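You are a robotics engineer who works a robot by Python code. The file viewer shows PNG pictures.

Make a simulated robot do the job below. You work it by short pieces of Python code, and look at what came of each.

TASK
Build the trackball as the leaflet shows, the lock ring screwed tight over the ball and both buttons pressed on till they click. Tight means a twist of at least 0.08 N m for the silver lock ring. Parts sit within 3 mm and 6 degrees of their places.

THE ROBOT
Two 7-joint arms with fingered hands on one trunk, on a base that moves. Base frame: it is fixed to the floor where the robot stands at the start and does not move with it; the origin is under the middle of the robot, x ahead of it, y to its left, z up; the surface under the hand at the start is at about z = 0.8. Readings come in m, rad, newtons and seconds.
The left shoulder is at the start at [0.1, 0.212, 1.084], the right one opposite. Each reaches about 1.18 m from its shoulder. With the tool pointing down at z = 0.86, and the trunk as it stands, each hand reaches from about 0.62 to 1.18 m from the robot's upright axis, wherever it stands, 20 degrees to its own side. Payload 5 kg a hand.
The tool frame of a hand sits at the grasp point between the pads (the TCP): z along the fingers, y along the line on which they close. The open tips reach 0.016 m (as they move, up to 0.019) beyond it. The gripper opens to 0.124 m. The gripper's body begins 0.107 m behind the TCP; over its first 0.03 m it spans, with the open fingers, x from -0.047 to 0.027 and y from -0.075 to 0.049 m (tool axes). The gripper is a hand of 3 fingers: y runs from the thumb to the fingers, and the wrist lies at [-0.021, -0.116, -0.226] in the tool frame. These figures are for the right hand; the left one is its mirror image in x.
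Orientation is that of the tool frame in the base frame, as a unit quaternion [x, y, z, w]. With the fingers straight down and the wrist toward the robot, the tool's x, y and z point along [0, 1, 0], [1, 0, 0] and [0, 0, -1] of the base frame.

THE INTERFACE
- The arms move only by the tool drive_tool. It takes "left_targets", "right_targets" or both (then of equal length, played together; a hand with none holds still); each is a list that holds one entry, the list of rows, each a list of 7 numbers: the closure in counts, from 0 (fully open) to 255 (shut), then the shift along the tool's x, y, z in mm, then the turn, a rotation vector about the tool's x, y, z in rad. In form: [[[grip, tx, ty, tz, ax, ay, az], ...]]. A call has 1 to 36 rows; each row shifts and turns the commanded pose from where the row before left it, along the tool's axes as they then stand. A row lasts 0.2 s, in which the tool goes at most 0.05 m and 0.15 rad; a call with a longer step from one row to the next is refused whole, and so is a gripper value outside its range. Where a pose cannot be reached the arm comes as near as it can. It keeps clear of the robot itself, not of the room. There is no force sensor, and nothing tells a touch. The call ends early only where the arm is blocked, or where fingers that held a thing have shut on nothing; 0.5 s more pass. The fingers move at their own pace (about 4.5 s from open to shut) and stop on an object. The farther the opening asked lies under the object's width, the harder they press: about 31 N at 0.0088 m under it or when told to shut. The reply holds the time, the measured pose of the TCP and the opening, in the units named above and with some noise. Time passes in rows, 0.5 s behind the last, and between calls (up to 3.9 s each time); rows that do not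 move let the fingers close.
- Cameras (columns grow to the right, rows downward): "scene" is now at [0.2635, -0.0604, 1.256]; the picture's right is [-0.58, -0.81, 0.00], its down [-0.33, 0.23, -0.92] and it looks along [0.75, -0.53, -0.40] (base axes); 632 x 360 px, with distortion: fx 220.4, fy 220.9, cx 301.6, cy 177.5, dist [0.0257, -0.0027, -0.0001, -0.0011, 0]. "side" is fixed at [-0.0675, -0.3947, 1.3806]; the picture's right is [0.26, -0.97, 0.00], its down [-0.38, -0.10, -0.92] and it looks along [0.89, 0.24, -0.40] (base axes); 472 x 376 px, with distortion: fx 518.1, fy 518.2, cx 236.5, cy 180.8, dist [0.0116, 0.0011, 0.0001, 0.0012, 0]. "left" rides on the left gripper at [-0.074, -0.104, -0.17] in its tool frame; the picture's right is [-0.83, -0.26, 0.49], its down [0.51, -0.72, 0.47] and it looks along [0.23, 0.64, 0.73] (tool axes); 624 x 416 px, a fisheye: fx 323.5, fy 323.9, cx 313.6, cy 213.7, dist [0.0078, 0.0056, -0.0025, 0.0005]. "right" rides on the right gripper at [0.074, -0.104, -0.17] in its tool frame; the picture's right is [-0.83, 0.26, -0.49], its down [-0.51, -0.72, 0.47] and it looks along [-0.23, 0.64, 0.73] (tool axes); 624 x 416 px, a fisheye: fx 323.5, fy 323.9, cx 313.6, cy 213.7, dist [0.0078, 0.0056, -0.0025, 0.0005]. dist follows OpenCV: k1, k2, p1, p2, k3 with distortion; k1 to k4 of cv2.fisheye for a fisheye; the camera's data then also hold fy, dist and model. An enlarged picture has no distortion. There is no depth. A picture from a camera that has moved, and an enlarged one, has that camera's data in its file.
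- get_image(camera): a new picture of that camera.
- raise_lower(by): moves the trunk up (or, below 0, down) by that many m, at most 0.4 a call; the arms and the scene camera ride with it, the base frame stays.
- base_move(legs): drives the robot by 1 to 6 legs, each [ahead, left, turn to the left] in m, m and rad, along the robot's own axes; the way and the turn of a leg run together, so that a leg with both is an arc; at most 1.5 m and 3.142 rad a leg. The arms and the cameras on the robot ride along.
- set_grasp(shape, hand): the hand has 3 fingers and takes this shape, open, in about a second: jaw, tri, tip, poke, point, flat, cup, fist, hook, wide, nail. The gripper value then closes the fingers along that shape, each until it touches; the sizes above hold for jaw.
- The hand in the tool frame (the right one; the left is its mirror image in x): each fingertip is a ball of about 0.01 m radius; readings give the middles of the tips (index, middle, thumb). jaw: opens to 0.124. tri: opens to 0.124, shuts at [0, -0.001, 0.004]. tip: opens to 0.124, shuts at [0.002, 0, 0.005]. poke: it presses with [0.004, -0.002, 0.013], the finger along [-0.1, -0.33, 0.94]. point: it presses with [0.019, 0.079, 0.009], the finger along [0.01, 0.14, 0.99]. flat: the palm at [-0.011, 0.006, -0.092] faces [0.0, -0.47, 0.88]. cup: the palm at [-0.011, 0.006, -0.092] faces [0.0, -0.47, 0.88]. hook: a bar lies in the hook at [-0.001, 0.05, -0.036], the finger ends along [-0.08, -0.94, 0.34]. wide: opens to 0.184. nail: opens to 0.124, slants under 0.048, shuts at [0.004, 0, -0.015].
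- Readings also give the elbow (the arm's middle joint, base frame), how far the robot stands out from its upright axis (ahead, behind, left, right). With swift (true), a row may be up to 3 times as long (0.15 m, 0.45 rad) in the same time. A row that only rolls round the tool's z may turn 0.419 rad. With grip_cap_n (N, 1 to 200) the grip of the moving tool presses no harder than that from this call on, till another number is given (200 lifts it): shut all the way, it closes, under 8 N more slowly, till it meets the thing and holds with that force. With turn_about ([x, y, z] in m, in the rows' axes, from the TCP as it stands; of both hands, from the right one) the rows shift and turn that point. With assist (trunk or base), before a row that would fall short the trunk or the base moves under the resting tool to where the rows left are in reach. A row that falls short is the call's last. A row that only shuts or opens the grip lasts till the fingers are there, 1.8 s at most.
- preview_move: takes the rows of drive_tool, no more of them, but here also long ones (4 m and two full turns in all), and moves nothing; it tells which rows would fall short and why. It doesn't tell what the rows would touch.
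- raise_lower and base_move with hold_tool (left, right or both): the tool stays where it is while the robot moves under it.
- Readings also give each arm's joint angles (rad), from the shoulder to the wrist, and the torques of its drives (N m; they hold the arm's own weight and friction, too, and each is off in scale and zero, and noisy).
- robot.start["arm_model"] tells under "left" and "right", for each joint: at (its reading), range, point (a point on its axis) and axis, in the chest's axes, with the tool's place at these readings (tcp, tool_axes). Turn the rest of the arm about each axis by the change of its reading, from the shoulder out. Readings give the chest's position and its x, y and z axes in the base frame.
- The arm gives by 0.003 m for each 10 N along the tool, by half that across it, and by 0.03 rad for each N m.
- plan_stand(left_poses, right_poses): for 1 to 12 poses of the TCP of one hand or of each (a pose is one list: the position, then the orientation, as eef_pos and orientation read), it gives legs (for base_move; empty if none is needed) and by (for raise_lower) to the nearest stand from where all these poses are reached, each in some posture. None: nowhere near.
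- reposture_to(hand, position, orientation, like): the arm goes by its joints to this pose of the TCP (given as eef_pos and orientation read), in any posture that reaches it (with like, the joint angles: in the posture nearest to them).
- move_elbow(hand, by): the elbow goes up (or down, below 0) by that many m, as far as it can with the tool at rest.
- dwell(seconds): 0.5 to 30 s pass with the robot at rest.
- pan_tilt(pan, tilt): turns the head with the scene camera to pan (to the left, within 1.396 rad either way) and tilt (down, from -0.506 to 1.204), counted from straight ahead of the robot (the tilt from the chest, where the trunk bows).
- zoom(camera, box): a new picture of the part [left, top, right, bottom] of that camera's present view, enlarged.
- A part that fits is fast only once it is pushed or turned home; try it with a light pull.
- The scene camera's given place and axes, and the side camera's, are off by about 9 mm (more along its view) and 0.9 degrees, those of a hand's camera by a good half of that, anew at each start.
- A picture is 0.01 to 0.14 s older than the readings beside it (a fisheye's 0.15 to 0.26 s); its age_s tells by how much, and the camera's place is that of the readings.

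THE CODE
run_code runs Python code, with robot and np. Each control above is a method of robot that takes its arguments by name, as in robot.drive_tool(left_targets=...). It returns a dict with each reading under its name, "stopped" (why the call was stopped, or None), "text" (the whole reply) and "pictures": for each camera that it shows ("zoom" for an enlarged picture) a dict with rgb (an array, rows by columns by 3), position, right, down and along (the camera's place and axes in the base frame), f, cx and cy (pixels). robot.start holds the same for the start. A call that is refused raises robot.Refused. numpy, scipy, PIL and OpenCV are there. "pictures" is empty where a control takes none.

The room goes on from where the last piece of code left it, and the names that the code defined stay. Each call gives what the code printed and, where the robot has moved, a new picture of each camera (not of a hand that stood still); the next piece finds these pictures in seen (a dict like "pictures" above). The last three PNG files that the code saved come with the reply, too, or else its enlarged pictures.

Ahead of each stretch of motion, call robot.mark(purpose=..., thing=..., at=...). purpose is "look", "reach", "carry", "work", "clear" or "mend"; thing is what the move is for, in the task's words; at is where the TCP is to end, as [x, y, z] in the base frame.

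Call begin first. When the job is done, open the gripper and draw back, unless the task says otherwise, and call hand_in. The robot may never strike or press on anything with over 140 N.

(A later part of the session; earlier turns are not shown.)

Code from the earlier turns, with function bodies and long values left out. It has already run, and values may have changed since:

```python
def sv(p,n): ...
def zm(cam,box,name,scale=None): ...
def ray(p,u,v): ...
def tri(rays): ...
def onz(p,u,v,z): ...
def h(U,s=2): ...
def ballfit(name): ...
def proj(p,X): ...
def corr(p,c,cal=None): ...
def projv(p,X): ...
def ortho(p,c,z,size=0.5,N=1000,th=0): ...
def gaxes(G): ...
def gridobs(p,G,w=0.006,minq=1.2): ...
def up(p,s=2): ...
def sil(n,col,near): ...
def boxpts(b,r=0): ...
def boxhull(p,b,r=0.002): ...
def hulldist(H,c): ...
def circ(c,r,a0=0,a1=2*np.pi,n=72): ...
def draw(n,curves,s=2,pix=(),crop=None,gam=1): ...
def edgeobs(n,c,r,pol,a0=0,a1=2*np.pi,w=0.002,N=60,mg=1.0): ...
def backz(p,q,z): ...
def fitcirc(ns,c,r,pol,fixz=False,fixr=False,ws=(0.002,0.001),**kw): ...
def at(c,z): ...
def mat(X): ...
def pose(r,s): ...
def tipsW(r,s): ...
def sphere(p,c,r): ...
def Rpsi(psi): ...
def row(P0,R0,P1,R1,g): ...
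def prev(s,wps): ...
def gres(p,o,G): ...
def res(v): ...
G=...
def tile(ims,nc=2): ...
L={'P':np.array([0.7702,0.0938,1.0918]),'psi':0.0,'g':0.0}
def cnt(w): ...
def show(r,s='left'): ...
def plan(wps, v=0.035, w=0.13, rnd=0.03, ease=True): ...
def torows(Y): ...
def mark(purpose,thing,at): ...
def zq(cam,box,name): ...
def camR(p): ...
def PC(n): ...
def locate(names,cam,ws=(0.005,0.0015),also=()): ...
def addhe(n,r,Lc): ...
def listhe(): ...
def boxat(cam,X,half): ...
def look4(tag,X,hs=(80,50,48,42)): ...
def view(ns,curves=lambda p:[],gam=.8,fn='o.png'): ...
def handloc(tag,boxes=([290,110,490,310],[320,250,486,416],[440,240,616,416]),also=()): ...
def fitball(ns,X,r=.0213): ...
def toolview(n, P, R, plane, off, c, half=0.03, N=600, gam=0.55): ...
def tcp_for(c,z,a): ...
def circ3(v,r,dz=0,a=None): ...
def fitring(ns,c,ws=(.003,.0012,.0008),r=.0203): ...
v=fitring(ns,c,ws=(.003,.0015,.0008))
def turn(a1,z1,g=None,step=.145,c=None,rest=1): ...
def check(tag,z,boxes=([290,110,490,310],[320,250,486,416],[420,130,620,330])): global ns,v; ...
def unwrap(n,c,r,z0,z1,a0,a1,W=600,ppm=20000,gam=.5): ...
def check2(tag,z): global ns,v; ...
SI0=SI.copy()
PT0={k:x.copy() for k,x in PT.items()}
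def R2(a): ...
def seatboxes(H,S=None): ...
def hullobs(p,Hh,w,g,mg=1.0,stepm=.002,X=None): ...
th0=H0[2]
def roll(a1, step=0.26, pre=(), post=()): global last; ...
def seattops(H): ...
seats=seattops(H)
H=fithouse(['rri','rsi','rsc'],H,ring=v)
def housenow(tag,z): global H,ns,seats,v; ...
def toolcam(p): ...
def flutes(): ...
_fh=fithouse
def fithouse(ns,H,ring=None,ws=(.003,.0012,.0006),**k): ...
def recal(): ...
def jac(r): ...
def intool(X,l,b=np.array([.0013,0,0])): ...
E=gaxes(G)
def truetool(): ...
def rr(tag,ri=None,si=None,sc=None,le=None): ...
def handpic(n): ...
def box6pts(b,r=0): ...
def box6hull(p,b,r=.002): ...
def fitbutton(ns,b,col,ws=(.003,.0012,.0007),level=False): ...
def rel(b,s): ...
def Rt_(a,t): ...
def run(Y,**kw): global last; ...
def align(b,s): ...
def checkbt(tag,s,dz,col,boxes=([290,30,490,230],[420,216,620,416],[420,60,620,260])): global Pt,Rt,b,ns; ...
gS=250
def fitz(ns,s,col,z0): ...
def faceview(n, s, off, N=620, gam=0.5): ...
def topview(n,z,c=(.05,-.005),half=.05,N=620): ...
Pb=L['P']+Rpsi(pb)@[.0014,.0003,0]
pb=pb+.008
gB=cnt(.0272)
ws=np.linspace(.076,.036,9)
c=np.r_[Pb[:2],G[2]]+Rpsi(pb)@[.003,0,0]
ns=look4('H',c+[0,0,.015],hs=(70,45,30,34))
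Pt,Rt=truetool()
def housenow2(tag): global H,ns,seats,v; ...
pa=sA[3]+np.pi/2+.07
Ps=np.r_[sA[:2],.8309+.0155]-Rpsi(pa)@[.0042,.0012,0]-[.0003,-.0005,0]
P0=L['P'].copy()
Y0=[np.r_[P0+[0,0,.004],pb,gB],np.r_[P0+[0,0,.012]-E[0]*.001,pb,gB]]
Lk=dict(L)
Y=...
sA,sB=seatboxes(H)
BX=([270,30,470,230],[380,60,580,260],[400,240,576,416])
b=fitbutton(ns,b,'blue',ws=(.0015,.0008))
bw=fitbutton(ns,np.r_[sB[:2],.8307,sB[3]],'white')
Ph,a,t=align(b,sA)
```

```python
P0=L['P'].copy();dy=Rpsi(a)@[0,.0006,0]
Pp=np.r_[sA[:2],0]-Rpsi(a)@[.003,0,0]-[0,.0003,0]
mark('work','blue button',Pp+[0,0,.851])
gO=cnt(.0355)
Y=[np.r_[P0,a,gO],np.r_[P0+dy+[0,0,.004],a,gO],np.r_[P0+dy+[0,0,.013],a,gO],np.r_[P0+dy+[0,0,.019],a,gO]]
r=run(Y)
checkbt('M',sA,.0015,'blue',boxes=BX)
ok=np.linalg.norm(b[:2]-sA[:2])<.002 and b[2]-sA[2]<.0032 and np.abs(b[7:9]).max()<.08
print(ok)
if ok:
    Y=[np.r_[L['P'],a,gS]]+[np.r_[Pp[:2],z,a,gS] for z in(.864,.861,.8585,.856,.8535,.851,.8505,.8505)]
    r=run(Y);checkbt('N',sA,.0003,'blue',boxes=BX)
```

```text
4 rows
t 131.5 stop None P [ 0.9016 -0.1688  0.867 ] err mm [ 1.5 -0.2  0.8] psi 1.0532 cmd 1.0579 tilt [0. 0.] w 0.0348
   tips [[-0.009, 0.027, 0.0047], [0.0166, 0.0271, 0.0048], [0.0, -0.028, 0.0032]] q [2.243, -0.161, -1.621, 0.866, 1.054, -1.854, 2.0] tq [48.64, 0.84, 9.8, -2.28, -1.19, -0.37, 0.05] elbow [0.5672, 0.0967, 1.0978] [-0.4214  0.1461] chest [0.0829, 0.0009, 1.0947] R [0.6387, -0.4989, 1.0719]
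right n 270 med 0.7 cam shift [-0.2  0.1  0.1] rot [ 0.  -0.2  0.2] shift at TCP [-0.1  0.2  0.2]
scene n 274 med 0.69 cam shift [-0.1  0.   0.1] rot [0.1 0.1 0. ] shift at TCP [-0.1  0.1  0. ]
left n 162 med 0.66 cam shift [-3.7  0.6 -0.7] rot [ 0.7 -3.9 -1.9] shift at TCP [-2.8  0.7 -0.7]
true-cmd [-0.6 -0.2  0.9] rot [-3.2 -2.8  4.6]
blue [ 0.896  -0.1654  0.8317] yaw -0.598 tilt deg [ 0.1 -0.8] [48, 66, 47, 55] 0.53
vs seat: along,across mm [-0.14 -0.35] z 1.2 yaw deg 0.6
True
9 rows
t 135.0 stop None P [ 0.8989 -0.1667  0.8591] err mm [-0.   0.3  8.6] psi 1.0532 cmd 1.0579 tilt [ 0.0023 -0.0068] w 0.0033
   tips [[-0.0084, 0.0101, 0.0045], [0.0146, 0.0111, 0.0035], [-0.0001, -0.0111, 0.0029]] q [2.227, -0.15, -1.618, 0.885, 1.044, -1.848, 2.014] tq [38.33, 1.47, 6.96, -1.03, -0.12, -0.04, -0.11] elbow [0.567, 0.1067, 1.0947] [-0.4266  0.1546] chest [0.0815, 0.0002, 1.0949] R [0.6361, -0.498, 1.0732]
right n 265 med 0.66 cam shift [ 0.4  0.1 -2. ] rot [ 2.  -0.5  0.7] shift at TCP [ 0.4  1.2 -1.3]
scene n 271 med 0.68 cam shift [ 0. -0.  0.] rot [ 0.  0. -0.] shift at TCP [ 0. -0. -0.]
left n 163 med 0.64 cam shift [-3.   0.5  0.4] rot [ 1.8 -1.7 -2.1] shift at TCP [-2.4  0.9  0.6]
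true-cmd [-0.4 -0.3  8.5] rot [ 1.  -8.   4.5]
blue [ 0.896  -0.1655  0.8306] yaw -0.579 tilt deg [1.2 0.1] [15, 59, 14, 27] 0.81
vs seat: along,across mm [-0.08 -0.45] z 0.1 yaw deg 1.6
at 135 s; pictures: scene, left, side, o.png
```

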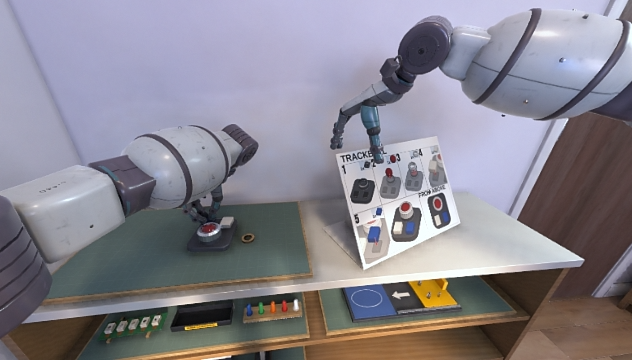

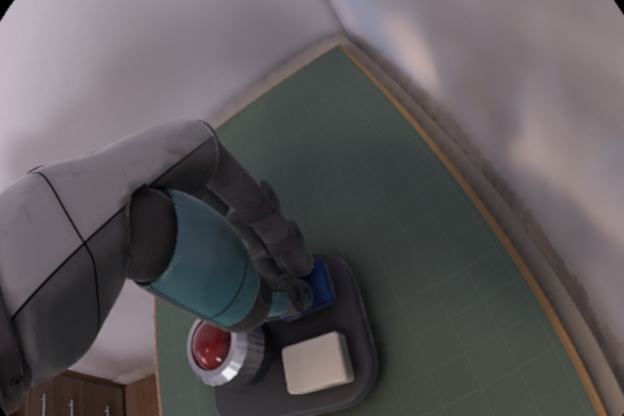

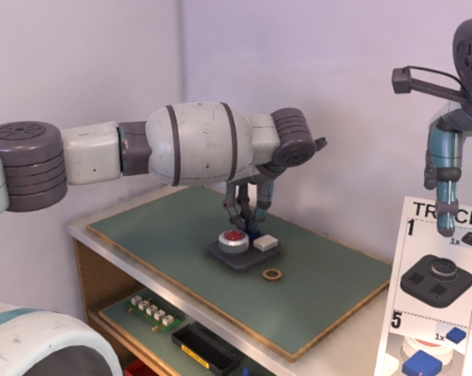

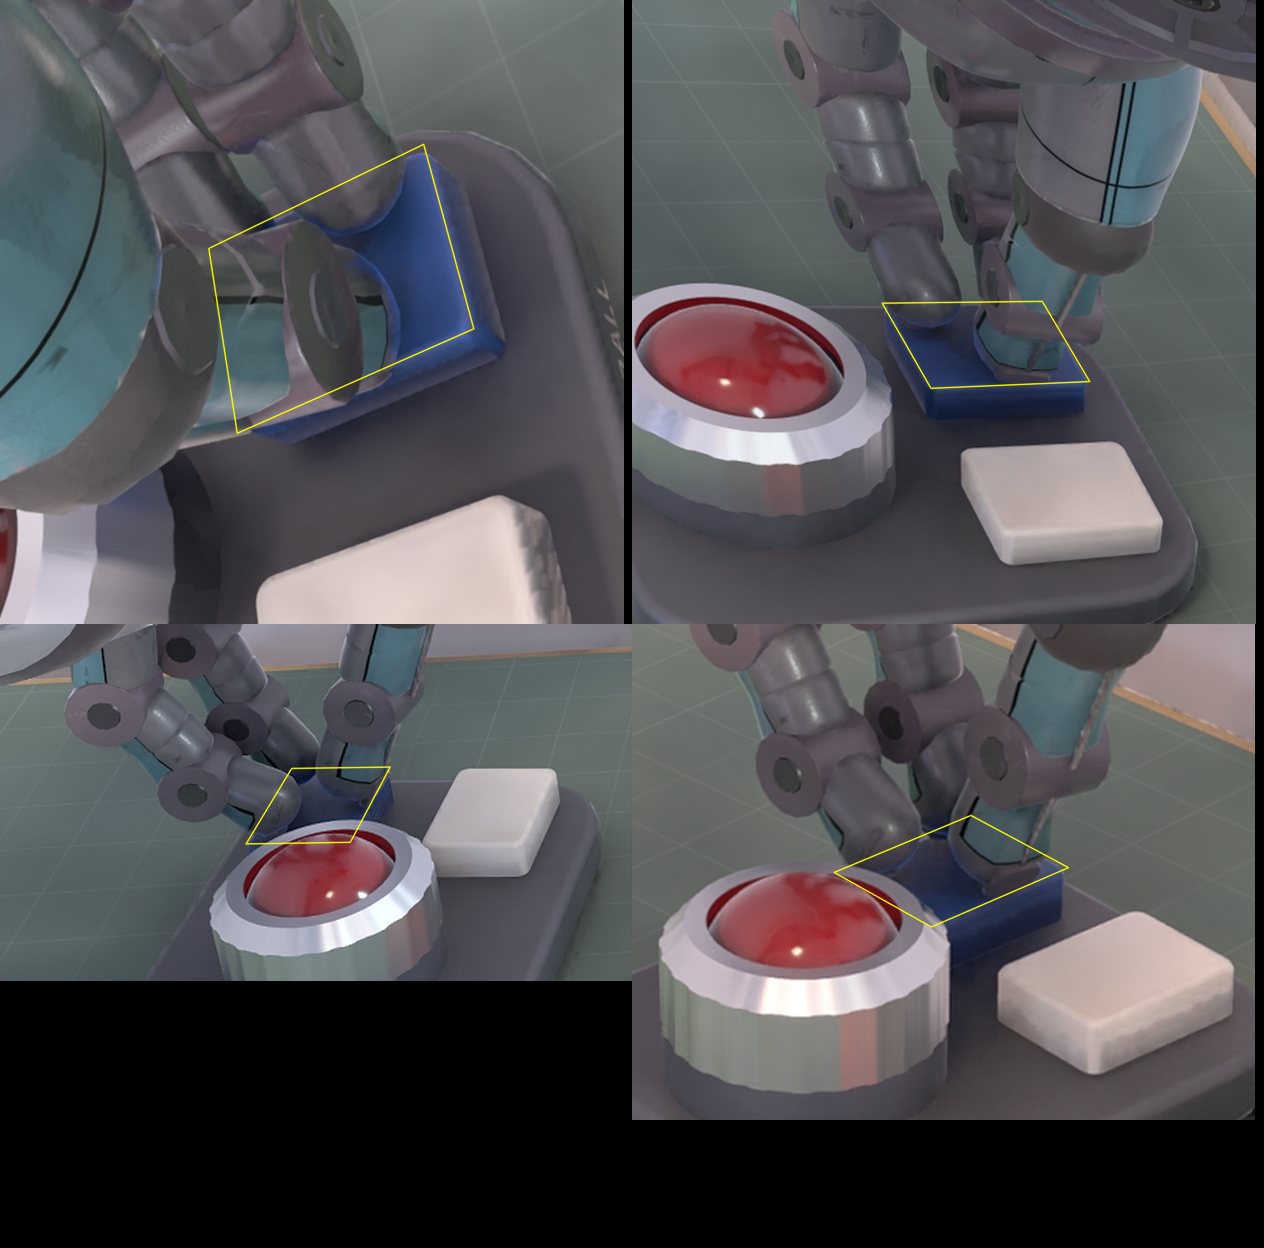

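```python
Pq=np.r_[b[:2],0]-Rpsi(a)@[.003,.0004,0]-[-.0004,-.0001,0]
mark('work','blue button',Pq+[0,0,.85])
gO=cnt(.0352);gP=cnt(.0268)
Y=[np.r_[Pp[:2],.856,a,gS],np.r_[Pp[:2],.862,a,gS],np.r_[Pq[:2],.865,a,gS-8],np.r_[Pq[:2],.865,a,gO]]
Y+=[np.r_[Pq[:2],z,a,gO] for z in(.861,.855,.850,.847,.8453)]+[np.r_[Pq[:2],.8453,a,gP]]+[np.r_[Pq[:2],z,a,gP] for z in(.8463,.8478,.8492,.850,.850)]
r=run(Y)
recal();ns=look4('O',np.r_[sA[:2],.842],hs=(65,36,32,32));handloc('O',boxes=BX,also=['Ole']);truetool()
b2=fitbutton(ns,np.r_[b[:2],.8335,b[3]],'blue');rel(b2,sA)
v2=fitring(ns[1:],np.r_[H[:2],.8675])
bw2=fitbutton(ns,bw+np.r_[0,0,.002,np.zeros(6)],'white');rel(bw2,sB)
view(ns,lambda p:[box6pts(b)[4:],box6pts(bw)[4:],circ3(v,.0203)])
```

```text
15 rows
t 139.6 stop None P [ 0.8998 -0.1667  0.8513] err mm [1.  0.5 1.3] psi 1.0551 cmd 1.0579 tilt [-0.0024 -0.0014] w 0.029
   tips [[-0.0096, 0.023, 0.0059], [0.0164, 0.026, 0.0048], [-0.0001, -0.025, 0.0037]] q [2.224, -0.152, -1.632, 0.883, 1.051, -1.841, 2.018] tq [51.44, -0.7, 11.59, -1.58, -1.6, -0.46, 0.12] elbow [0.5645, 0.1045, 1.0897] [-0.4276  0.1515] chest [0.0842, -0.0003, 1.0945] R [0.6379, -0.5001, 1.0719]
right n 244 med 0.72 cam shift [-2.4 -0.5  0.4] rot [-1.8  1.2 -1.9] shift at TCP [-2.4 -1.9 -0.5]
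scene n 268 med 0.69 cam shift [ 0.1  0.  -0. ] rot [-0.  -0.1 -0. ] shift at TCP [ 0.1 -0.   0. ]
left n 158 med 0.62 cam shift [-0.8 -0.1 -0. ] rot [-1.7 -2.2 -1.4] shift at TCP [-0.2 -0.3 -0.3]
true-cmd [0.5 0.3 0. ] rot [-2.3 -2.8  5.2]
blue [ 0.896  -0.1651  0.8327] yaw -0.612 tilt deg [-1.6 -2.4] [41, 47, 32, 33] 0.55
vs seat: along,across mm [-0.29 -0.11] z 2.2 yaw deg -0.3
ring [ 0.828  -0.1501  0.8666] tilt deg [-0.7 -1.4] {'Ori': 64, 'Osc': 71, 'Osi': 72} 0.34
white [ 0.8659 -0.2092  0.8323] yaw -0.627 tilt deg [-0. -3.] [32, 95, 75, 78] 0.65
vs seat: along,across mm [0.16 0.41] z 1.8 yaw deg -1.1
at 140 s; pictures: scene, left, side, o.png
```

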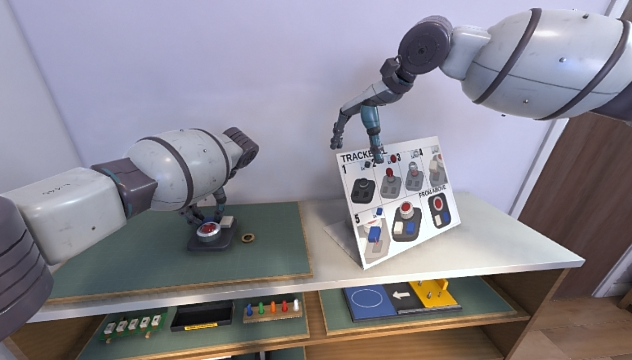

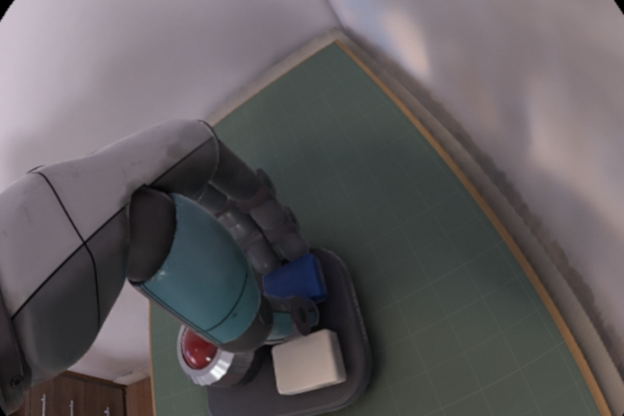

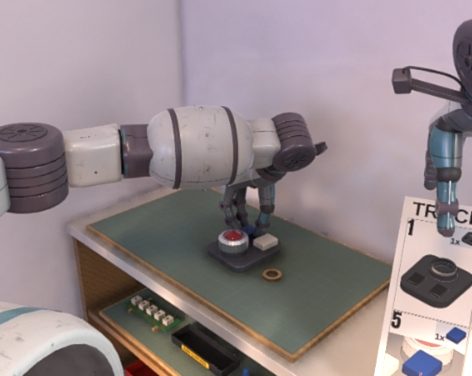

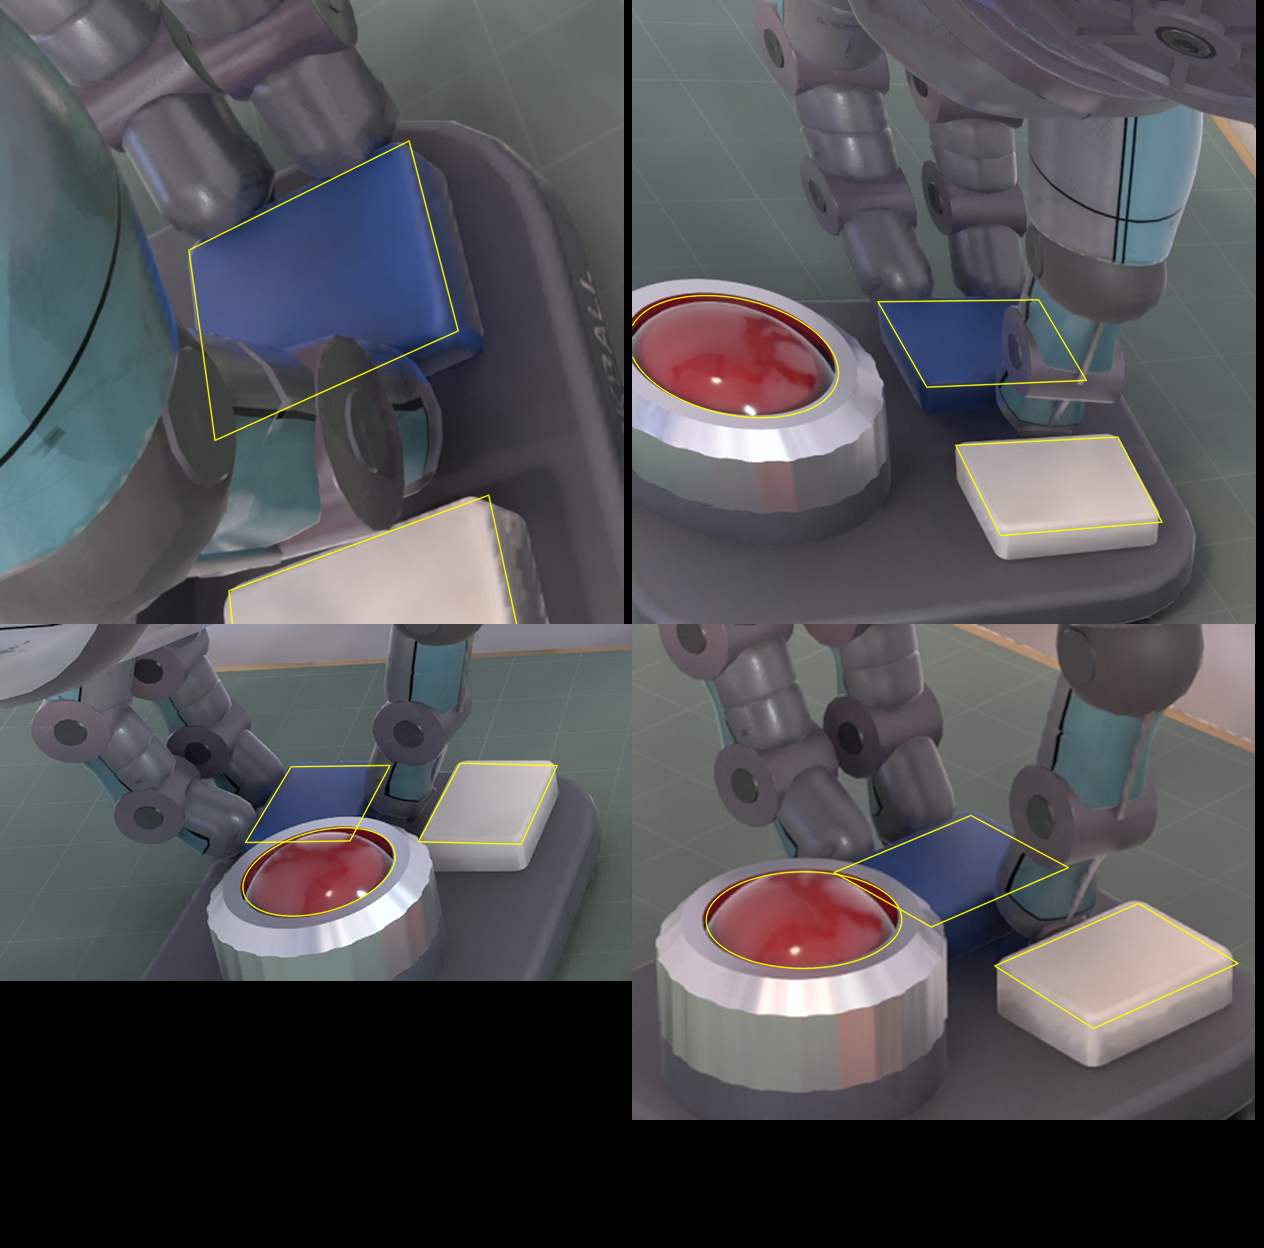

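```python
Pe=np.array([.77,-.02,1.02])
mark('clear','blue button',Pe)
Y0=[np.r_[Pq[:2],.848,a,gP],np.r_[Pq[:2],.8468,a,gP],np.r_[Pq[:2],.8468,a,gO],np.r_[Pq[:2],.851,a,gO],np.r_[Pq[:2],.861,a,gO]]
Lk=dict(L);L.update(P=Y0[-1][:3],g=gO)
Y=plan([(np.r_[Pq[:2],.915],a-.05,cnt(.05)),(Pe,.3,0)],v=.022,rnd=.02);L.update(Lk)
r=run(np.vstack([Y0,Y[1:],Y[-1]]))
recal();ns=look4('Q',np.r_[H[:2]+R2(H[2])@[.03,0],.845],hs=(70,52,40,46));handloc('Q',boxes=([330,130,480,280],[340,230,500,390]),also=['Qle'])
v=fitring(ns,np.r_[H[:2],.8663]);bw=fitbutton(ns,bw,'white');bb=fitbutton(ns,b,'blue')
Hf=np.r_[v[:2],np.arctan2(*((bw[:2]+bb[:2])/2-v[:2])[::-1])];sA,sB=seatboxes(Hf);rel(bw,sB);rel(bb,sA)
print('housing moved',((Hf[:2]-SI0[:2])*1000).round(1),np.degrees(Hf[2]-th0).round(1))
view(ns,lambda p:[circ(at(PT0['ball'],G[2]),.0175)])
```

```text
21 rows
t 144.7 stop None P [ 0.7715 -0.02    1.0217] err mm [1.5 0.  1.7] psi 0.2938 cmd 0.3 tilt [-0.004 -0.002] w 0.1139
   tips [[-0.0092, 0.0675, 0.0051], [0.0167, 0.0694, 0.005], [-0.0002, -0.0684, 0.0035]] q [2.482, 0.456, -1.557, 1.805, 1.194, -1.681, 1.595] tq [40.53, -0.6, 16.42, -5.41, -1.26, 0.05, 0.03] elbow [0.5287, 0.3878, 1.2043] [-0.5996  0.3795] chest [0.0833, 0.0011, 1.0945] R [0.6378, -0.5, 1.072]
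right n 354 med 0.74 cam shift [ 0.1 -0.2 -0.1] rot [ 0.5  0.1 -0.1] shift at TCP [ 0.1 -0.1  0.1]
scene n 319 med 0.74 cam shift [-0.  -0.   0.1] rot [-0.   0.1 -0. ] shift at TCP [-0. -0.  0.]
left n 228 med 0.59 cam shift [-1.6  1.2 -0.6] rot [-2.7 -1.  -1.6] shift at TCP [-1.3  0.7 -0.9]
ring [ 0.8289 -0.1507  0.8662] tilt deg [ 0.  -0.1] {'Qle': 72, 'Qri': 72, 'Qsc': 71, 'Qsi': 68} 0.49
white [ 0.8652 -0.2093  0.831 ] yaw -0.615 tilt deg [ 0.7 -1.4] [95, 95, 74, 78] 0.72
blue [ 0.8977 -0.165   0.8301] yaw -0.592 tilt deg [ 0.6 -0.6] [91, 96, 45, 56] 0.64
vs seat: along,across mm [-0.78 -0.51] z 0.5 yaw deg -0.5
vs seat: along,across mm [0.68 0.51] z -0.4 yaw deg 0.9
housing moved [3.1 4.3] -7.4
at 152 s; pictures: scene, left, side, o.png
```

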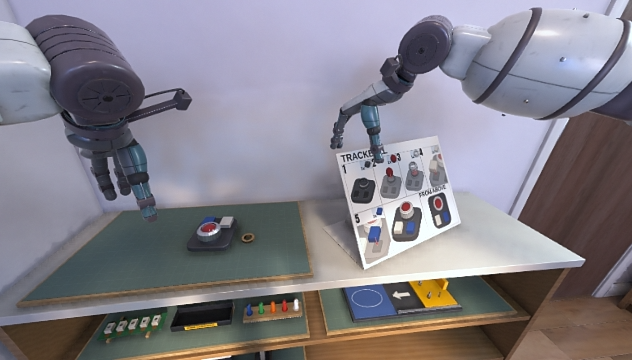

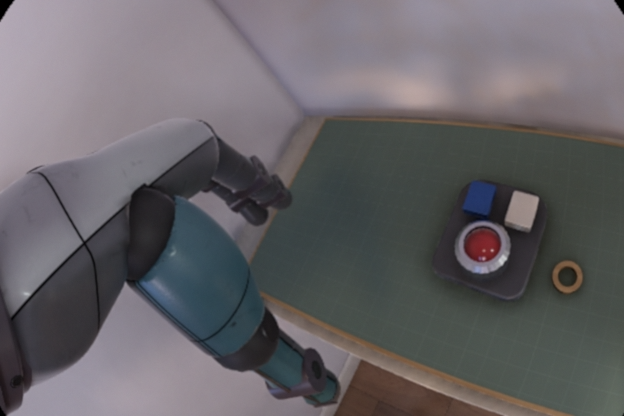

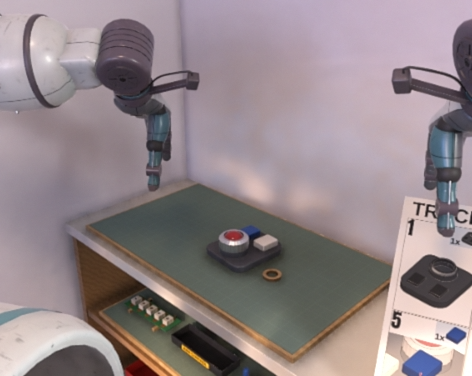

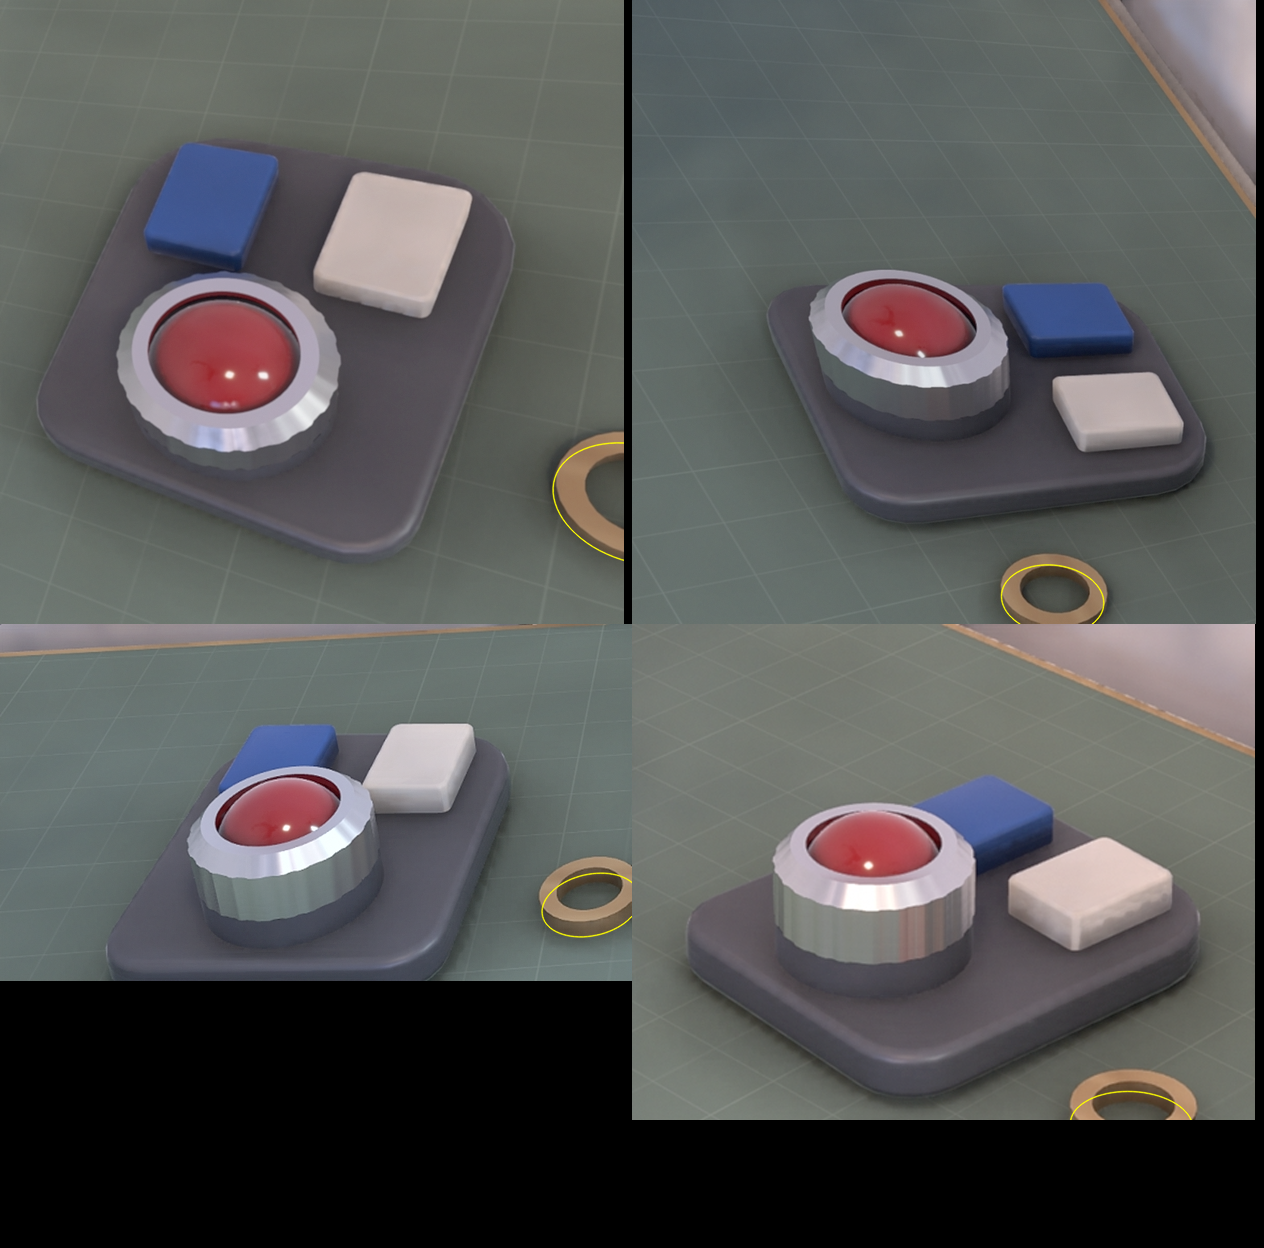

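Request:
hand_in()

```text
Handed in.
```

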